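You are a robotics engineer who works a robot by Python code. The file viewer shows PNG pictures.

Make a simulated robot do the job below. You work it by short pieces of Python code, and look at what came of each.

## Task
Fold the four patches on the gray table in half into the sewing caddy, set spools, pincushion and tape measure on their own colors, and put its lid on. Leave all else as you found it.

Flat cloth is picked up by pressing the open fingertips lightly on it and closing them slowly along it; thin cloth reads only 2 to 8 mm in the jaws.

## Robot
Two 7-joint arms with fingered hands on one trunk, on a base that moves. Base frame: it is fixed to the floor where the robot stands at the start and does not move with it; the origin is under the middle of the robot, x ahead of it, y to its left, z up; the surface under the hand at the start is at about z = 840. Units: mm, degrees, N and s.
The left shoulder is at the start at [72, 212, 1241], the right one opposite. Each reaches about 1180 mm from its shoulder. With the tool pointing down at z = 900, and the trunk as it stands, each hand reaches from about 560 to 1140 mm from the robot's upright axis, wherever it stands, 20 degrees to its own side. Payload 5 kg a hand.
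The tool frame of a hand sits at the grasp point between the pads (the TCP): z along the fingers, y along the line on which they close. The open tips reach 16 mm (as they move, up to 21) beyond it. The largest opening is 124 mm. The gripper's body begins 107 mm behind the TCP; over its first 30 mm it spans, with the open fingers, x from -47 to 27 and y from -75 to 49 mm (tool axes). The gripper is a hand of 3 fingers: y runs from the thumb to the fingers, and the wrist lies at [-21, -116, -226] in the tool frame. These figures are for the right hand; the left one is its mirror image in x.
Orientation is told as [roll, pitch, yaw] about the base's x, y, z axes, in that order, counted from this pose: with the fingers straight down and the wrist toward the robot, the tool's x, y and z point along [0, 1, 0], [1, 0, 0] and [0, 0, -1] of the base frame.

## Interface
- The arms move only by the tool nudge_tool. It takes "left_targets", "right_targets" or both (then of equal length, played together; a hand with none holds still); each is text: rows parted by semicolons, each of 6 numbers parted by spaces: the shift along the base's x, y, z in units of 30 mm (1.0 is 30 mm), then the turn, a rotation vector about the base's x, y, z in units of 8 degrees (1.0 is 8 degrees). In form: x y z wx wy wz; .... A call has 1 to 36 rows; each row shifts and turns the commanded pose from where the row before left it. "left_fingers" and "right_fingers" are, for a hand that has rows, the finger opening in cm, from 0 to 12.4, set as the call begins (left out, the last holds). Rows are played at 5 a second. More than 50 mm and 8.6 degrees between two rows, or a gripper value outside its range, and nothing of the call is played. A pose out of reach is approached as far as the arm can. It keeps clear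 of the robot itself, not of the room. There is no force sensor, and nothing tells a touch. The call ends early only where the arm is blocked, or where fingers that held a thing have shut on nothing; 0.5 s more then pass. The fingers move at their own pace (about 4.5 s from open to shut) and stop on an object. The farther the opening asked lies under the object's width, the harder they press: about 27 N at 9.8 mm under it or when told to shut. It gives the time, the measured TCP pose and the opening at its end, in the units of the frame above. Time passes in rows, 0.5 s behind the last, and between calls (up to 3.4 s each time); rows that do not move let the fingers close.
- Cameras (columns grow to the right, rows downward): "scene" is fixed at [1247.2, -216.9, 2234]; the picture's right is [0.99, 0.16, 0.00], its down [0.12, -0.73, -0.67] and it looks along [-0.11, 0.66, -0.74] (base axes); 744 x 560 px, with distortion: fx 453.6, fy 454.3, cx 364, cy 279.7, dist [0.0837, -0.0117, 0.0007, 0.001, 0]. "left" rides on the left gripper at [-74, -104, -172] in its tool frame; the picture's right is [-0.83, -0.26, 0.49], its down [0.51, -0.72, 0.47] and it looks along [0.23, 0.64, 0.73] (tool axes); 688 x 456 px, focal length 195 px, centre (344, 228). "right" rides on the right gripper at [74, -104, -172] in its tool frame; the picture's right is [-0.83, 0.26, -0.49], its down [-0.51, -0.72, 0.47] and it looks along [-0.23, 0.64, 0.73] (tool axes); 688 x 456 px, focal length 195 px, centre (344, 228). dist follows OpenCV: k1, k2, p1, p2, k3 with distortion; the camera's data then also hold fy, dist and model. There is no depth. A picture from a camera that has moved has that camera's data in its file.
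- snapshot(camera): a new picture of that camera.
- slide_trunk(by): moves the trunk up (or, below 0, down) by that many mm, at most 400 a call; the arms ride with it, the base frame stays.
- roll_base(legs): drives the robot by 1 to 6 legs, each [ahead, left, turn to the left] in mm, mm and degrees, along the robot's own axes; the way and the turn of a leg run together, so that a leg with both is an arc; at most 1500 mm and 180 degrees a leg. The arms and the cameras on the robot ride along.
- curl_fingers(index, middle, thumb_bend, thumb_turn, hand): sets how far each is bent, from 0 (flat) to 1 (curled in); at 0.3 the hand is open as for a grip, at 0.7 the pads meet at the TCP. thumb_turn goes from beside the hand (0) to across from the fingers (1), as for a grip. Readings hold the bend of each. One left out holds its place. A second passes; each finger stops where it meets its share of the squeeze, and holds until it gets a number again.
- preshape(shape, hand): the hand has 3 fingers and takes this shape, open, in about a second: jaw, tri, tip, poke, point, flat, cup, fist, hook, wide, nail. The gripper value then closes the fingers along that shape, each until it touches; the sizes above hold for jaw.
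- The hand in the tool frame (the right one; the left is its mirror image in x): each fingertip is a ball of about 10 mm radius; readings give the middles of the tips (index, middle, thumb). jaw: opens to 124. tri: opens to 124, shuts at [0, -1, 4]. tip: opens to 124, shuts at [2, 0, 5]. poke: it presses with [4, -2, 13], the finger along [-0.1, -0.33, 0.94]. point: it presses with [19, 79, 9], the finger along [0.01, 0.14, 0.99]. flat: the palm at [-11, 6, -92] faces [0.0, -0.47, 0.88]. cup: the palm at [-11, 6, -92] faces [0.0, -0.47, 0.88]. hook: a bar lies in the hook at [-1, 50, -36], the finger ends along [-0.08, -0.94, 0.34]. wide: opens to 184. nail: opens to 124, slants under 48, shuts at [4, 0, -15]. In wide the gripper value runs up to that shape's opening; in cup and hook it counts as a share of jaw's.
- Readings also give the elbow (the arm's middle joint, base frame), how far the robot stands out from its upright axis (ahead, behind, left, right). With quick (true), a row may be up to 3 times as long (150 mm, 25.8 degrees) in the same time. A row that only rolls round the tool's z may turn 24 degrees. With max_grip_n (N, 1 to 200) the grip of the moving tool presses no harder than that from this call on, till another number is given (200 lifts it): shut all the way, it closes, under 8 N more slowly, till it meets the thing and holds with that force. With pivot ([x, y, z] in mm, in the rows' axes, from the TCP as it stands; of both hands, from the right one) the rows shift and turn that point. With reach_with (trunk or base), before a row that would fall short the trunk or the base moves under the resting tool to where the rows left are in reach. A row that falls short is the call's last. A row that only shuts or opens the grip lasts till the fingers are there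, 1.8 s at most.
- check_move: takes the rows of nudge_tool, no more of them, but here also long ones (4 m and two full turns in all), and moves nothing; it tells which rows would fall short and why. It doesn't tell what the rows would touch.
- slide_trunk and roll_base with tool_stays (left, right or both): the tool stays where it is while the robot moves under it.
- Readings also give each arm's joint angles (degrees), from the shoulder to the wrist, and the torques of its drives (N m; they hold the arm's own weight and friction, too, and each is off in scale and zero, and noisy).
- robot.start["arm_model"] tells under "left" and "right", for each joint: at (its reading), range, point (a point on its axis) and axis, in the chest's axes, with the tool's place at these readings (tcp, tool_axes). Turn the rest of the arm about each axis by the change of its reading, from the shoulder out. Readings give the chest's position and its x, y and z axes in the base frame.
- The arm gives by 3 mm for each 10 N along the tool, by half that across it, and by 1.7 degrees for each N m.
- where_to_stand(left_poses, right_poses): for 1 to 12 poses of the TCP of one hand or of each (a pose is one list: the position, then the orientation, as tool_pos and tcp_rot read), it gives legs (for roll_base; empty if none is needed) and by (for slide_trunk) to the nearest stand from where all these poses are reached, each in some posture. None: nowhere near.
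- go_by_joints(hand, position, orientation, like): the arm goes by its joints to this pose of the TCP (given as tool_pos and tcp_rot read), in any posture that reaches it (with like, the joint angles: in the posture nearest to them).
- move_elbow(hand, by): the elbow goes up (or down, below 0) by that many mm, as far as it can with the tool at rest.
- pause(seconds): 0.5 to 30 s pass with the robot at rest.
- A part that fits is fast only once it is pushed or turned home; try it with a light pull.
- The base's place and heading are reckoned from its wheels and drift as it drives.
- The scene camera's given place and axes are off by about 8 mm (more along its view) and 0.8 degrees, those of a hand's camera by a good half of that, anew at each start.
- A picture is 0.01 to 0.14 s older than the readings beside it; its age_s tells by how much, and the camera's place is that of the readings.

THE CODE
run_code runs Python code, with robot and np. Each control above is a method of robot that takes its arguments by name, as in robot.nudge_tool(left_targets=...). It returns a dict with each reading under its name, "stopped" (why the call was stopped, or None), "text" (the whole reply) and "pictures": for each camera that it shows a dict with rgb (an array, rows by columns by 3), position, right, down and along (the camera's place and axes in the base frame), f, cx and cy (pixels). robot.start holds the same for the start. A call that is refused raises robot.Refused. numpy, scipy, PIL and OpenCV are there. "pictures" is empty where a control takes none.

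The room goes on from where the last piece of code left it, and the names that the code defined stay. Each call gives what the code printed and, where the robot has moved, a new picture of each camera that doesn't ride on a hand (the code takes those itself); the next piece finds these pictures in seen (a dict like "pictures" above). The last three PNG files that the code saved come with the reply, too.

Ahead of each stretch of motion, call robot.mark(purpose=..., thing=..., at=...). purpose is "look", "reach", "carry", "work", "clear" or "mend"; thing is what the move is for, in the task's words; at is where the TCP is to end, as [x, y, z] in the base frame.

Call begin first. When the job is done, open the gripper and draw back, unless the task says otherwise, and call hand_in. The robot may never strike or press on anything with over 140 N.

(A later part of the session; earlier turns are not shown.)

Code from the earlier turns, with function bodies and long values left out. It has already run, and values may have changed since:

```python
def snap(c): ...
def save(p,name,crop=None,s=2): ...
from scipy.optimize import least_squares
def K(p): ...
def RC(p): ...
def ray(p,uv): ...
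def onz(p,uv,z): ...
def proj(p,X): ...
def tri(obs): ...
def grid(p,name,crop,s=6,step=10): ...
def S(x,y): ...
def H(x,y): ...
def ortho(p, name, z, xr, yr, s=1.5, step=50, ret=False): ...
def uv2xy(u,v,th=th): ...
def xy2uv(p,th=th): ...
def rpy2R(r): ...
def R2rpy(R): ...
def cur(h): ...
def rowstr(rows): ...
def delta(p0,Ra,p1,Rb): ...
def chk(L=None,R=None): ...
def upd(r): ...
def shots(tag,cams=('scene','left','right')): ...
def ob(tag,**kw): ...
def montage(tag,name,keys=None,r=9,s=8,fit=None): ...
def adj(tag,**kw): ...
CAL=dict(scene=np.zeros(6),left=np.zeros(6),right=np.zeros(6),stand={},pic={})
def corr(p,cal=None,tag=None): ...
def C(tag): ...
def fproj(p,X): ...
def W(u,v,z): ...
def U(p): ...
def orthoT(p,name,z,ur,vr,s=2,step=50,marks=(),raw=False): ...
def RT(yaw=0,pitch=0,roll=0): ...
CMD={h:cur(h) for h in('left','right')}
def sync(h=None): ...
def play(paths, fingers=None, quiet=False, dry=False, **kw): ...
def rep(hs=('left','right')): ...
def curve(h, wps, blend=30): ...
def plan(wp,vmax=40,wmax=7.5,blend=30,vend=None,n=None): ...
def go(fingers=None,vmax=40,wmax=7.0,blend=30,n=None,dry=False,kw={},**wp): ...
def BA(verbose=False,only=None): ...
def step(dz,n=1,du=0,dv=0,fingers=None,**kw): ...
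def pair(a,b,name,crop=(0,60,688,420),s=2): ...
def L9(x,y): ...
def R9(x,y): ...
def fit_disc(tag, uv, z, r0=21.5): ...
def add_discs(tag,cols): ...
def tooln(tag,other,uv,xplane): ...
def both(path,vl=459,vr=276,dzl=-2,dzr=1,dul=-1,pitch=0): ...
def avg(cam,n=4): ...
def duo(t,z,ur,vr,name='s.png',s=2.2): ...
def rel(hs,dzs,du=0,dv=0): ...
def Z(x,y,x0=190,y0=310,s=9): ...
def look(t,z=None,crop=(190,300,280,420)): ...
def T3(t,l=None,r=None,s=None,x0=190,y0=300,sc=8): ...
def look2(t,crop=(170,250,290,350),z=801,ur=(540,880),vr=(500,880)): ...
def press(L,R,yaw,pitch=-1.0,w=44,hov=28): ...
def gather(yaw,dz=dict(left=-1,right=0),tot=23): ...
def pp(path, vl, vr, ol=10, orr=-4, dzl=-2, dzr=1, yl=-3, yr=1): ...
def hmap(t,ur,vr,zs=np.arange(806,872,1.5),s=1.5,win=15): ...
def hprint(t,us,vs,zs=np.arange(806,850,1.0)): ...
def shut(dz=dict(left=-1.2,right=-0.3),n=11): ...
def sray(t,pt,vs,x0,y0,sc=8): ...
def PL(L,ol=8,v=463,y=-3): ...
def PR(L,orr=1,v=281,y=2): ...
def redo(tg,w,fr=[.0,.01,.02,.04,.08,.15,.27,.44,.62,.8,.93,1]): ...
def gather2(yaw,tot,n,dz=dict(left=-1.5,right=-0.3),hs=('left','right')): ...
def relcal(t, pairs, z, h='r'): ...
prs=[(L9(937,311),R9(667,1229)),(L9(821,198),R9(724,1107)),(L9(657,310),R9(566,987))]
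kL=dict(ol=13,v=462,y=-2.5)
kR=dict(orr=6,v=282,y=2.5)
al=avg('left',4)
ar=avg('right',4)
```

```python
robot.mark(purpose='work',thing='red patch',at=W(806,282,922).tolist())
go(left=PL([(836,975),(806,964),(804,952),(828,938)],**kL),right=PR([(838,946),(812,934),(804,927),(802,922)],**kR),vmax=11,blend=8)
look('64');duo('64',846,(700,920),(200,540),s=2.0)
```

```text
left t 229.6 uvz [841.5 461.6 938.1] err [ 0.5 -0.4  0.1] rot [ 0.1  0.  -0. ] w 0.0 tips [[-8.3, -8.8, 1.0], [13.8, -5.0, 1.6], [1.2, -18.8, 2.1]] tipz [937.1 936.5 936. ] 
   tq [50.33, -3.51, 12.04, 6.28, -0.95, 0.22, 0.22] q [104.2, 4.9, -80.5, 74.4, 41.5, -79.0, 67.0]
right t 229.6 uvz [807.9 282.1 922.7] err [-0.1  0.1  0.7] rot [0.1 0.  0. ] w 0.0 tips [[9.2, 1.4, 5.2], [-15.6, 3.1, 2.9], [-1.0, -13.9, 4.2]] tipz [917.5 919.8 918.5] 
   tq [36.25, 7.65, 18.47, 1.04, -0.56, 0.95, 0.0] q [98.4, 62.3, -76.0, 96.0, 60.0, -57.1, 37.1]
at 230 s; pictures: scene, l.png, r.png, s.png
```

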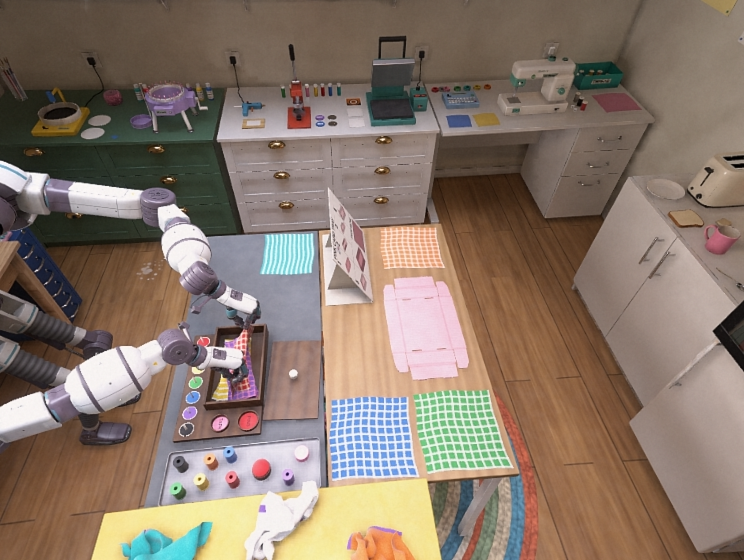

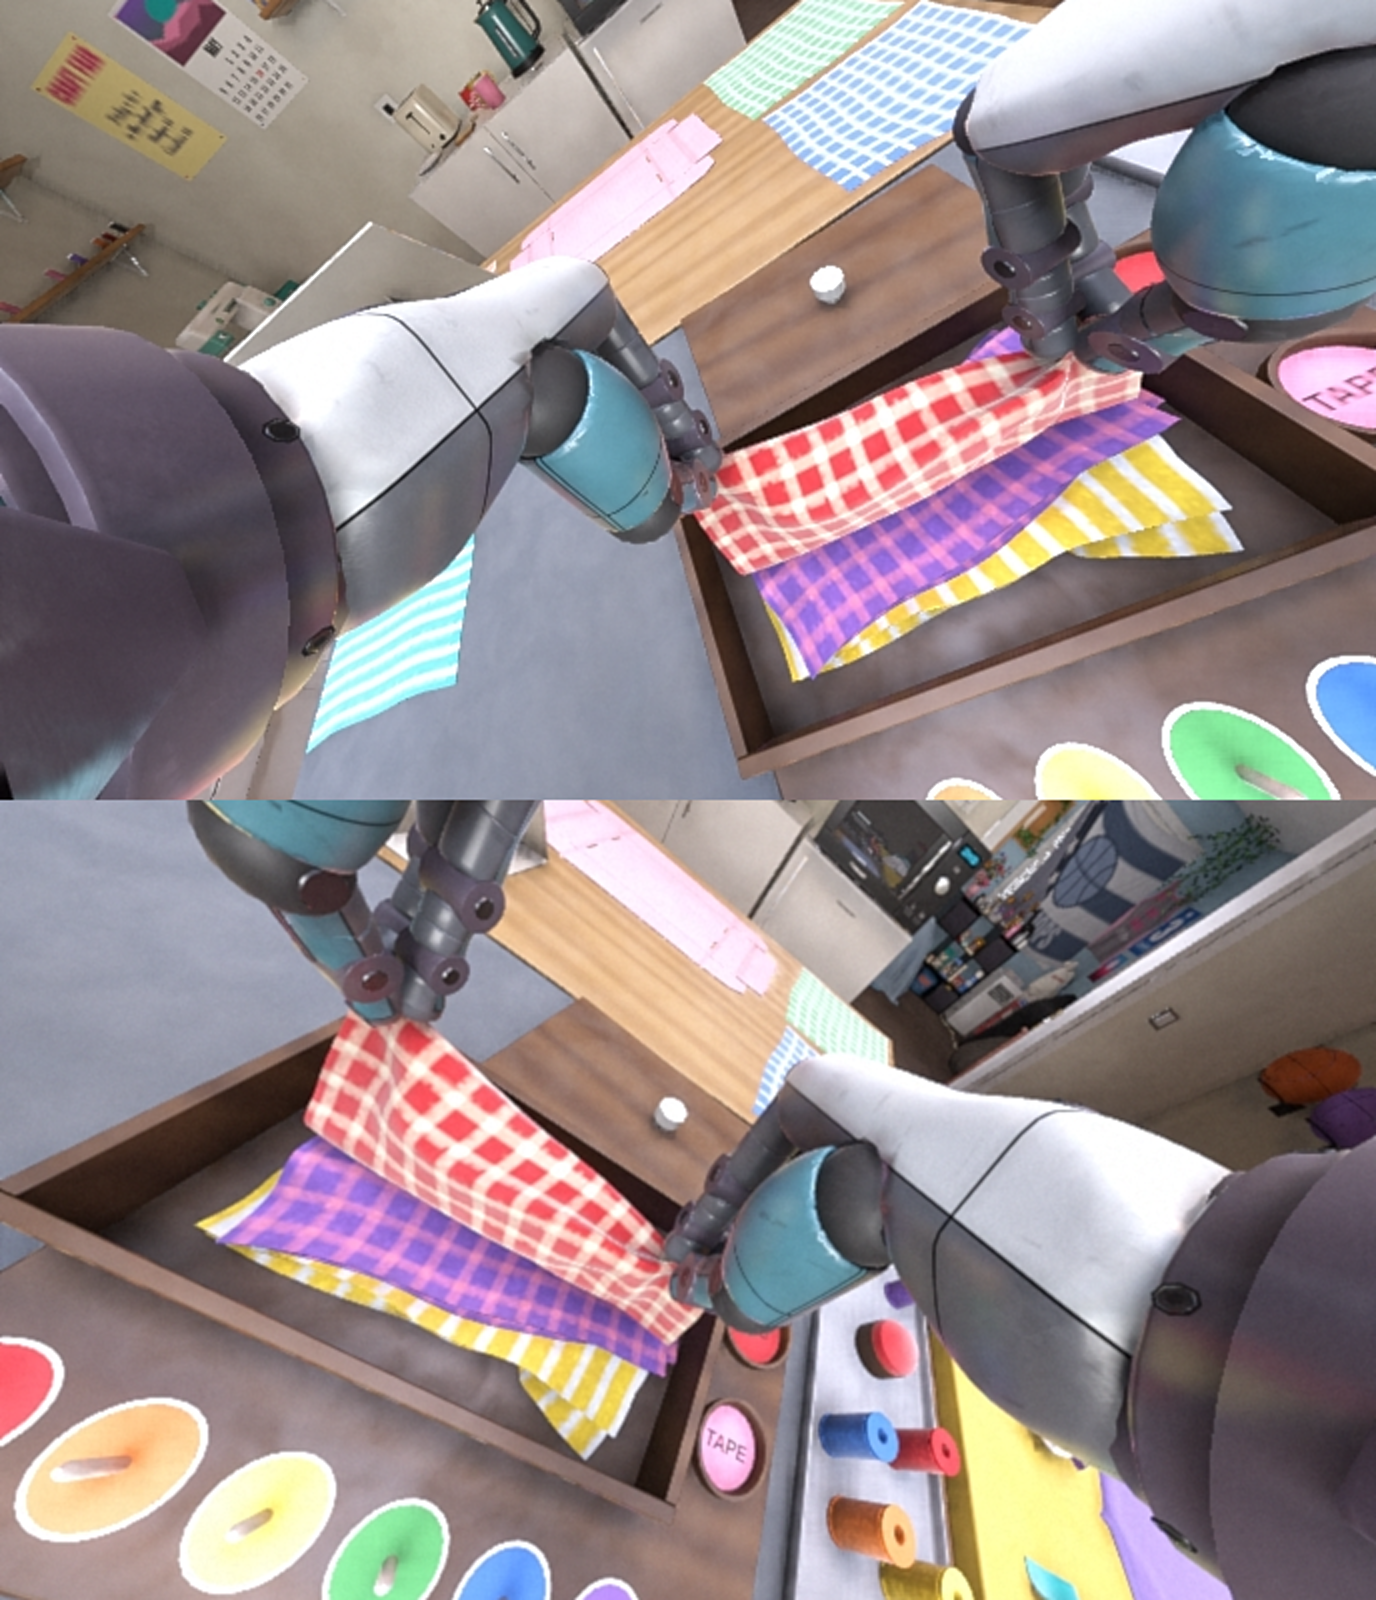

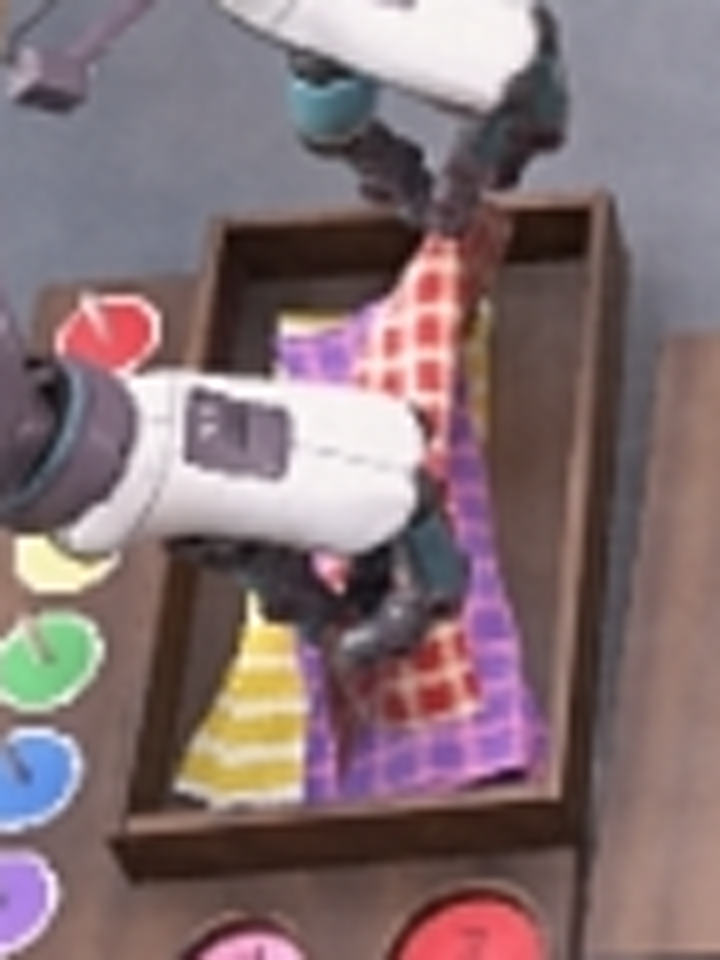

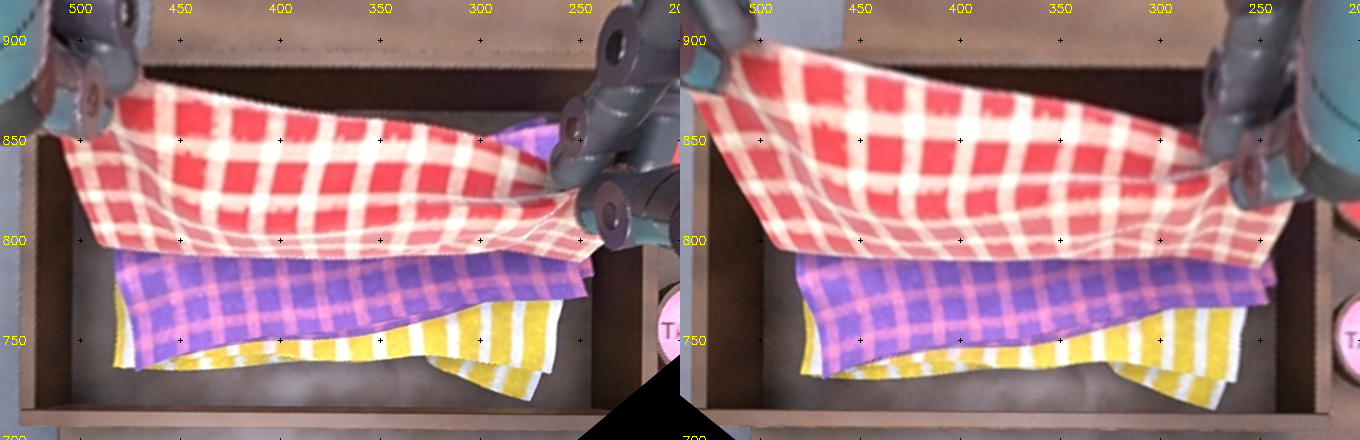

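```python
robot.mark(purpose='work',thing='red patch',at=W(796,282,875).tolist())
go(left=PL([(856,945,0,-2),(857,940,0,-2),(853,930,0,-2),(805,882,0,-2)],**kL),right=PR([(866,960,0,-2),(853,942,0,-2),(843,923,0,-2),(790,875,0,-2)],**kR),vmax=13,blend=6)
look('65');duo('65',846,(700,920),(200,540),s=2.0)
```

```text
left t 233.8 uvz [818.  460.1 882.9] err [-0.   0.1  0.9] rot [ 0.1 -0.1 -0.1] w 0.0 tips [[-8.3, -8.8, 1.0], [13.8, -5.0, 1.6], [1.2, -18.8, 2.1]] tipz [881.9 881.3 880.8] 
   tq [48.98, -4.99, 12.58, 6.09, -0.76, 0.09, 0.07] q [100.8, 5.8, -83.2, 77.2, 38.2, -77.6, 70.9]
right t 233.8 uvz [795.9 280.3 875.3] err [-0.1  0.3  0.3] rot [0.1 0.  0. ] w 0.0 tips [[9.2, 1.4, 5.2], [-15.6, 3.1, 2.9], [-1.0, -13.9, 4.2]] tipz [870.1 872.4 871.1] 
   tq [35.32, 9.1, 17.86, 1.4, -0.51, 0.95, -0.11] q [93.9, 62.8, -75.9, 96.5, 56.5, -53.6, 39.1]
at 234 s; pictures: scene, l.png, r.png, s.png
```

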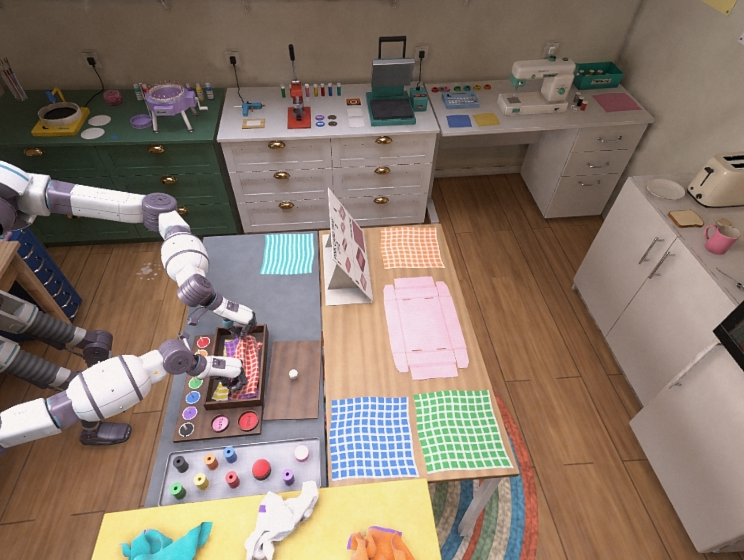

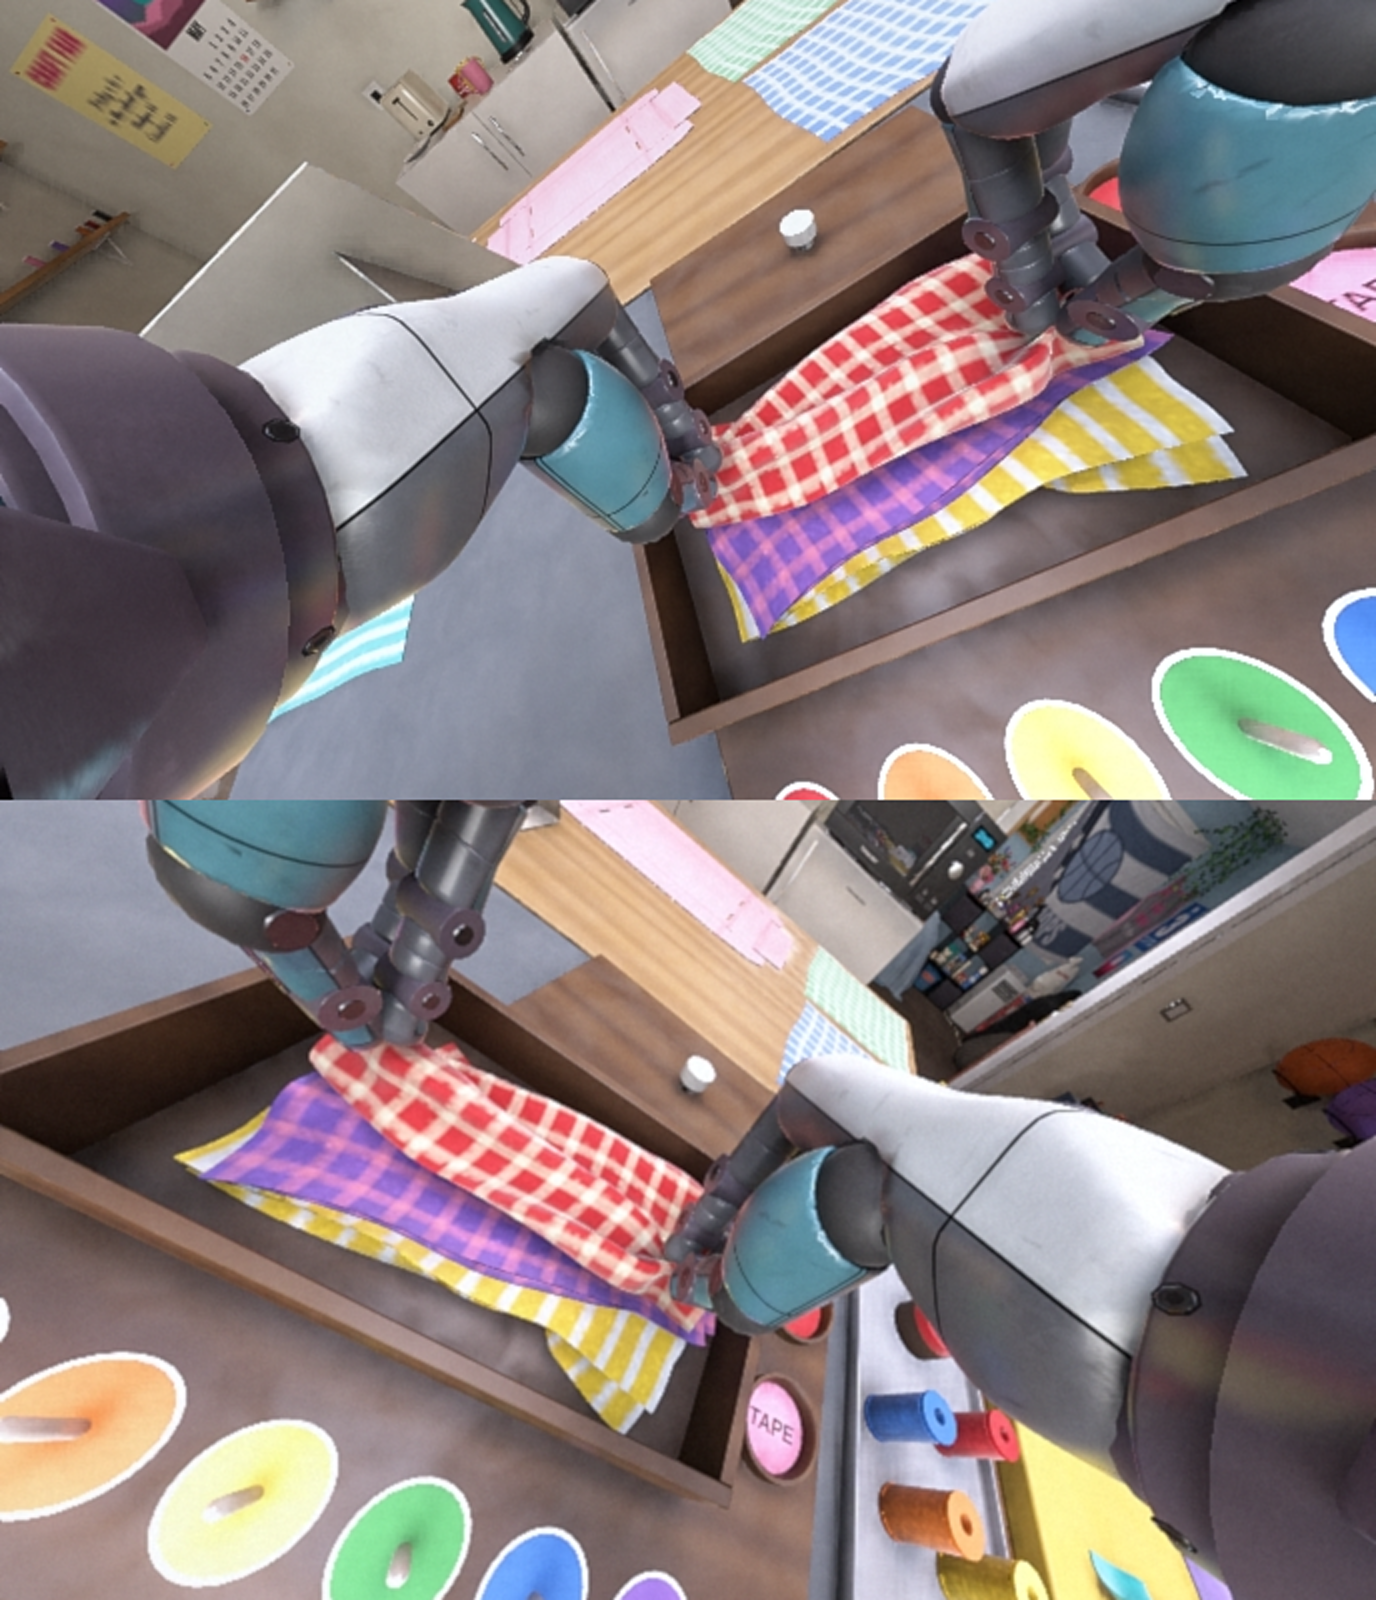

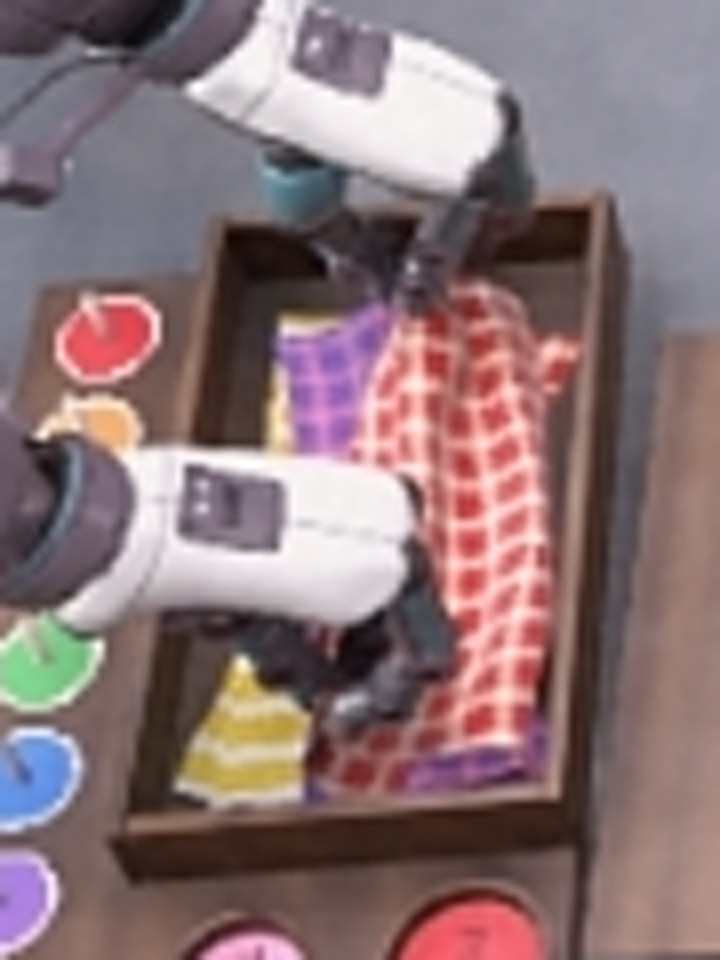

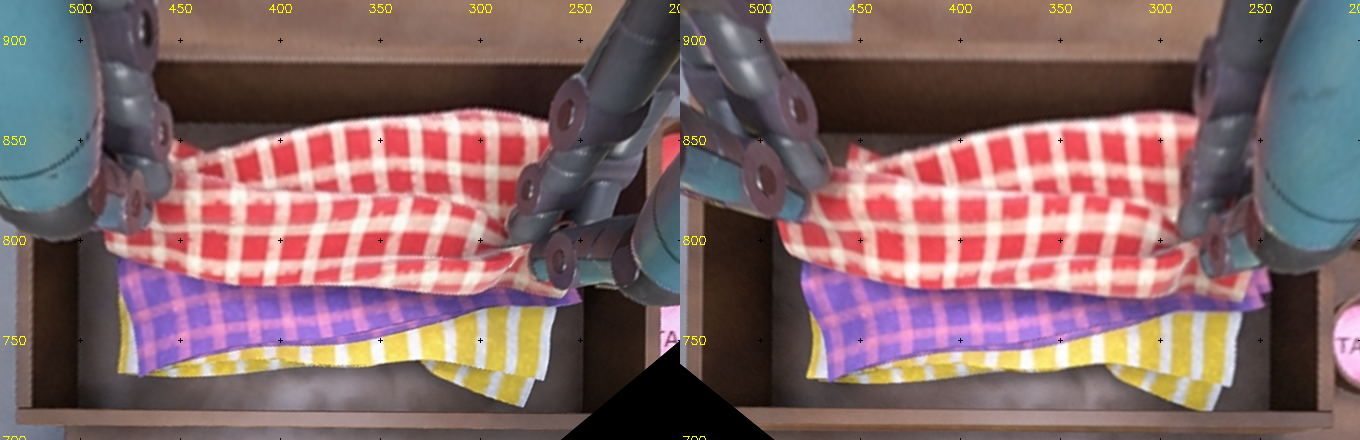

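```python
al=avg('left',4);ar=avg('right',4)
save(al,'l.png',(330,150,610,330),5)
save(ar,'r.png',(130,140,380,330),6)
save(avg('scene',8),'s.png',(205,320,275,410),12)
```

```text
at 234 s; pictures: l.png, r.png, s.png
```

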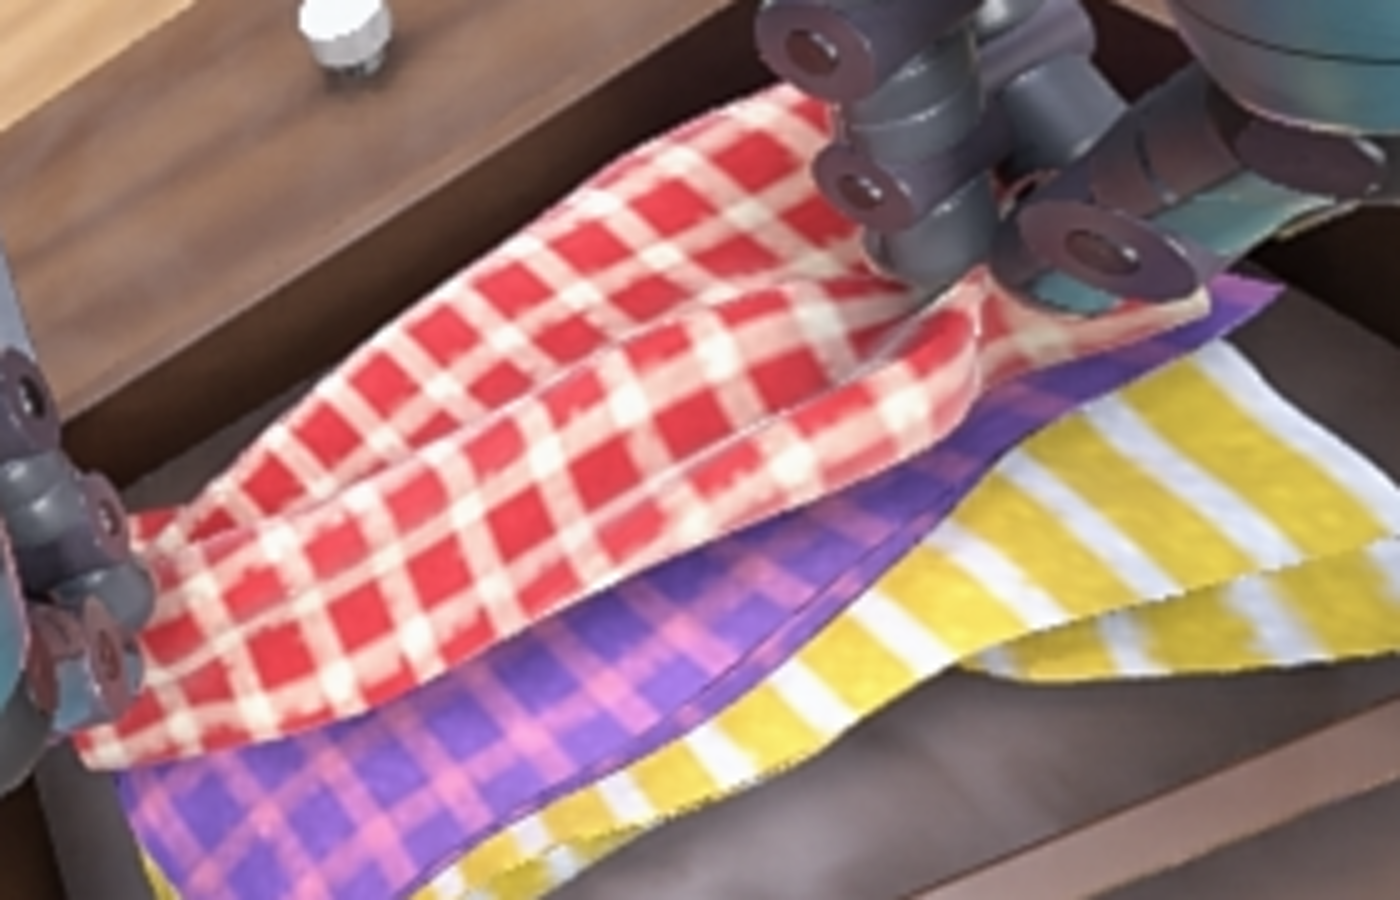

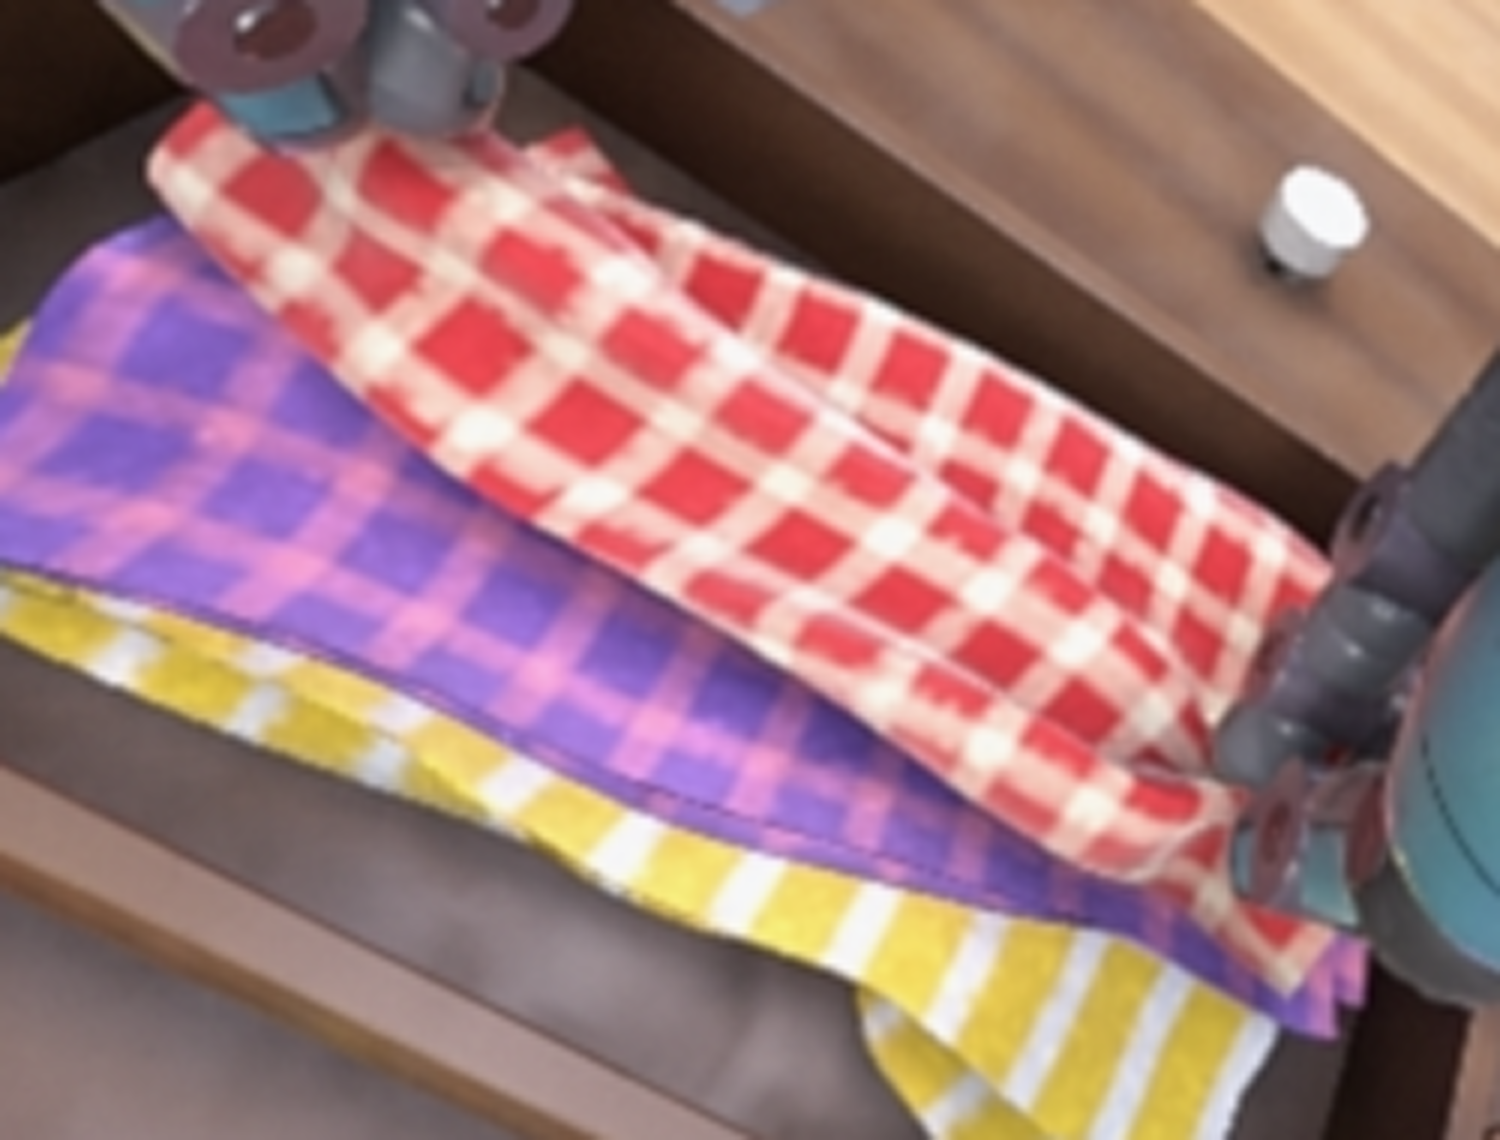

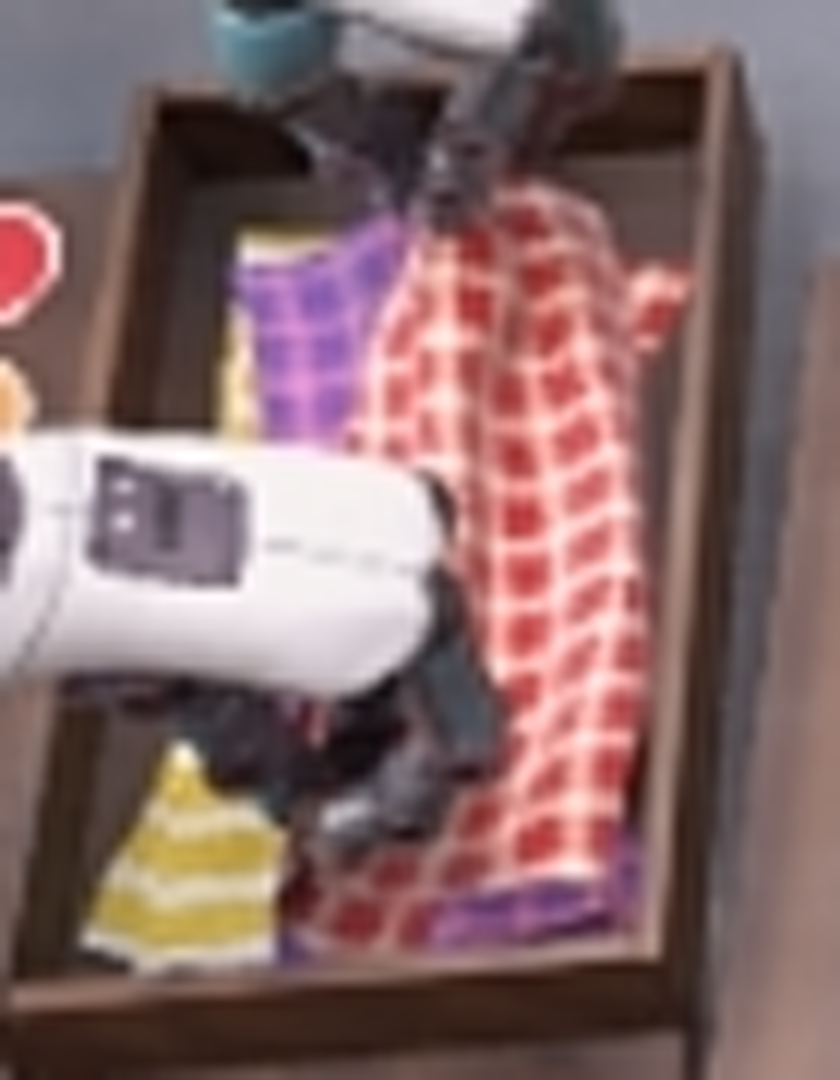

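```python
hprint('65',range(870,760,-10),range(490,280,-20),zs=np.arange(812,890,1.0))
robot.mark(purpose='mend',thing='red patch',at=W(806,460,898).tolist())
p0=U(CMD['left'][0])
seq=[(0,1),(-1,3),(-2,6),(-4,10),(-6,14),(-8,18),(-10,20)]
play({'left':[(W(p0[0]+a,p0[1],p0[2]+b),CMD['left'][1]) for a,b in seq]},dict(left=34))
look('66');duo('66',860,(720,900),(220,530),s=2.2)
hprint('66',range(870,760,-10),range(490,280,-20),zs=np.arange(812,890,1.0))
```

```text
490  470  450  430  410  390  370  350  330  310  290
 870:    .    .  857  846  850  849  836  838  837  839  841
 860:    .    .  828  864  835  839  861  864  861  866  847
 850:    .    .  834  838  868  871  871  872  849  849  848
 840:    .    .    .  882  843  846  843  886  847  853  852
 830:    .  836    .    .  848    .  843  841  841  844  838
 820:  845    .    .  886    .    .    .    .    .  851  845
 810:    .    .  865  868  865  864  860  839  856  848  834
 800:  846  842  852  851  849  848  849  850  853  852  889
 790:  851  846  846  846  846  847  850  852  855  855  877
 780:  839  835  832  823  820  820  820  831  812  861  839
 770:  826  877  829  827  843  825  827  830  833  828  829
left t 235.6 uvz [808.7 459.8 902.5] err [ 0.7 -0.2  0.5] rot [ 0.1 -0.1 -0.1] w 33.2 tips [[-8.7, 27.4, 5.0], [14.7, 26.9, 5.4], [0.0, -27.1, 4.3]] tipz [897.5 897.2 898.2] 
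   tq [48.91, -3.48, 11.96, 6.17, -0.84, 0.05, 0.14] q [101.5, 6.3, -82.3, 79.5, 38.8, -79.9, 71.2]
       490  470  450  430  410  390  370  350  330  310  290
 870:  812  818  815  844  845  842  836  837  837  838  840
 860:  817  820  817  828  834  838  856  859  861  865  847
 850:  815  824  881  870  869  868  870  846  876  849  849
 840:  842  862    .  883  843  845  842  836  856  853  853
 830:  866  854  841  842  839  835  839  838  840  845  837
 820:    .    .  845  886    .  841  845  849    .  850  847
 810:    .    .    .    .    .  853    .  855  856    .  856
 800:  862    .  866  864  862  841  845  845  852  849  889
 790:  829  840  840  841  841  843  847  852  856  855  868
 780:  837  834  828  820  820  822  829  832  861  862  837
 770:  827  873    .  829  829  825  829  830  832  829  829
at 236 s; pictures: scene, l.png, r.png, s.png
```

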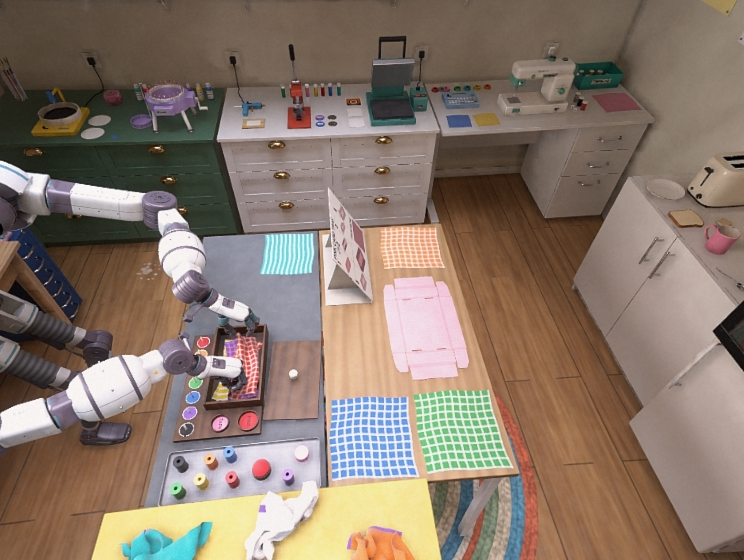

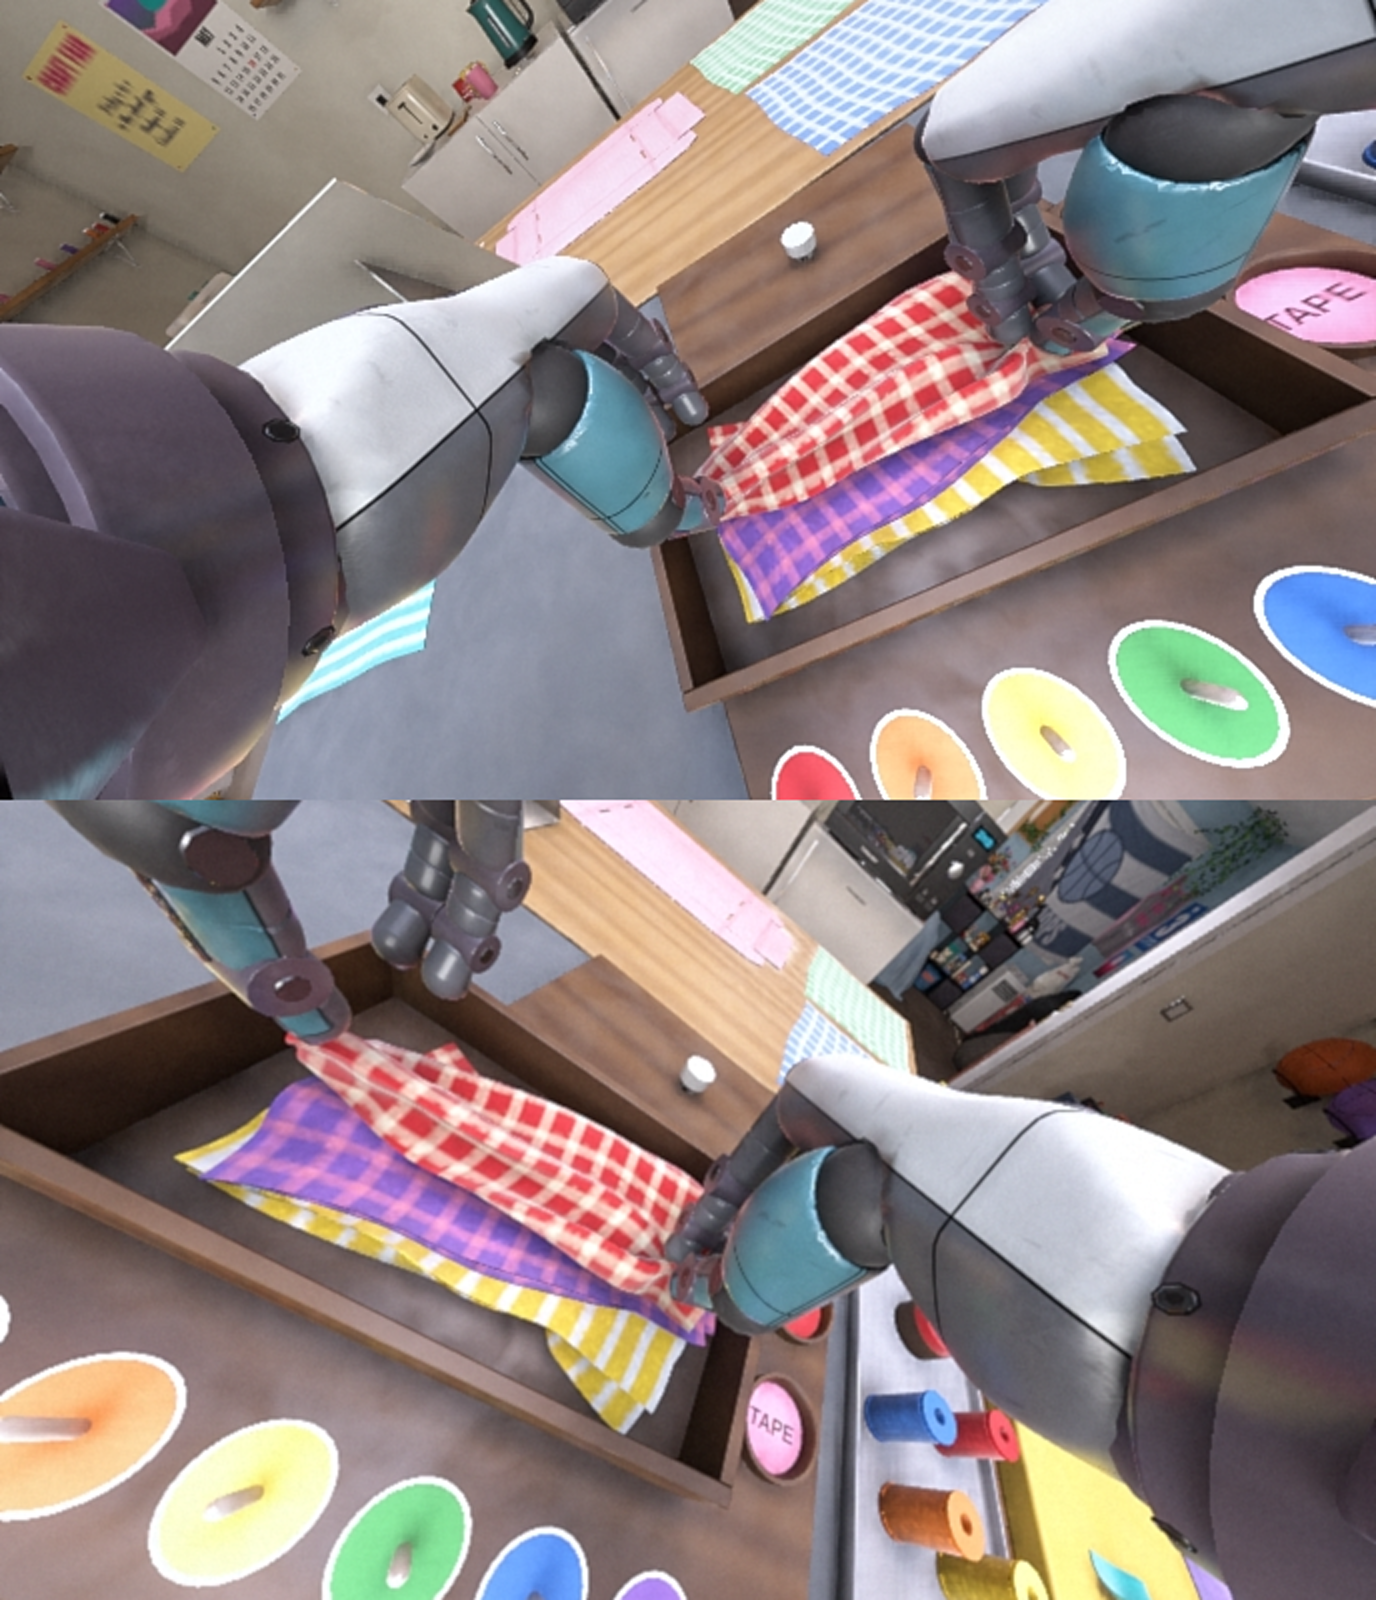

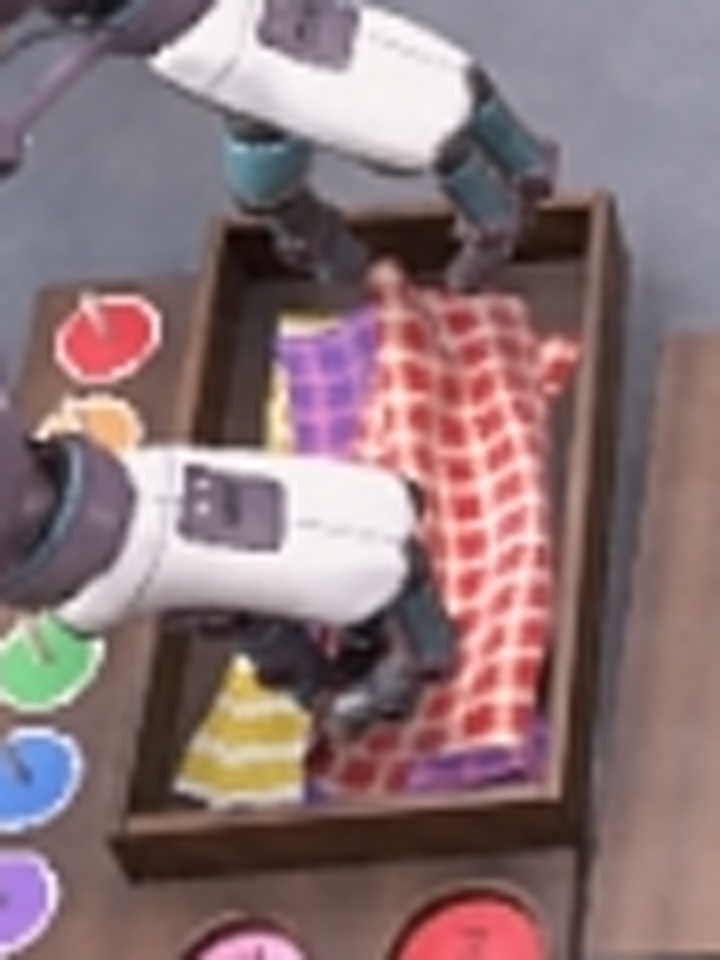

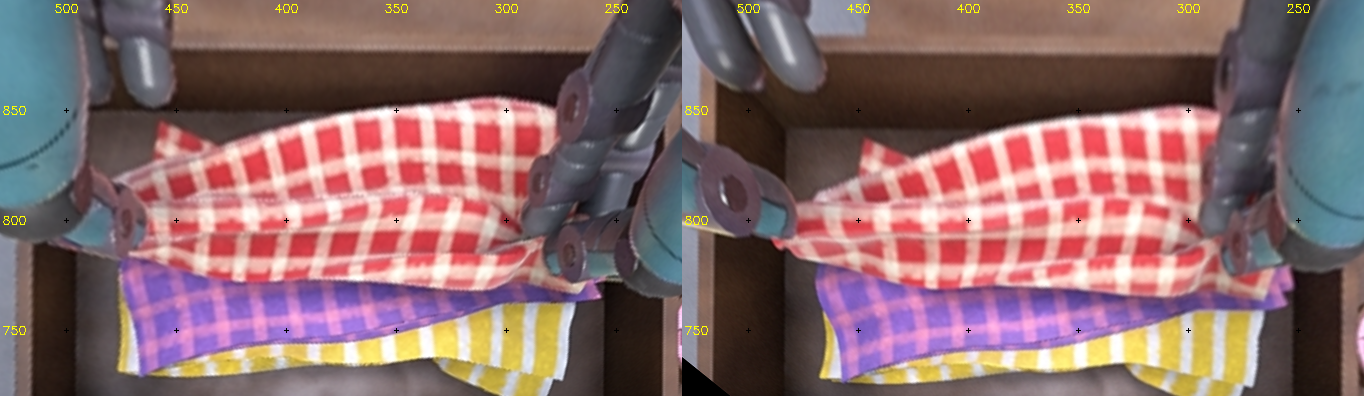

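```python
al=avg('left',4);ar=avg('right',4)
save(al,'l.png',(330,220,450,320),11)
save(ar,'r.png',(130,135,250,235),11)
save(avg('scene',8),'s.png',(215,322,270,372),18)
```

```text
at 236 s; pictures: l.png, r.png, s.png
```

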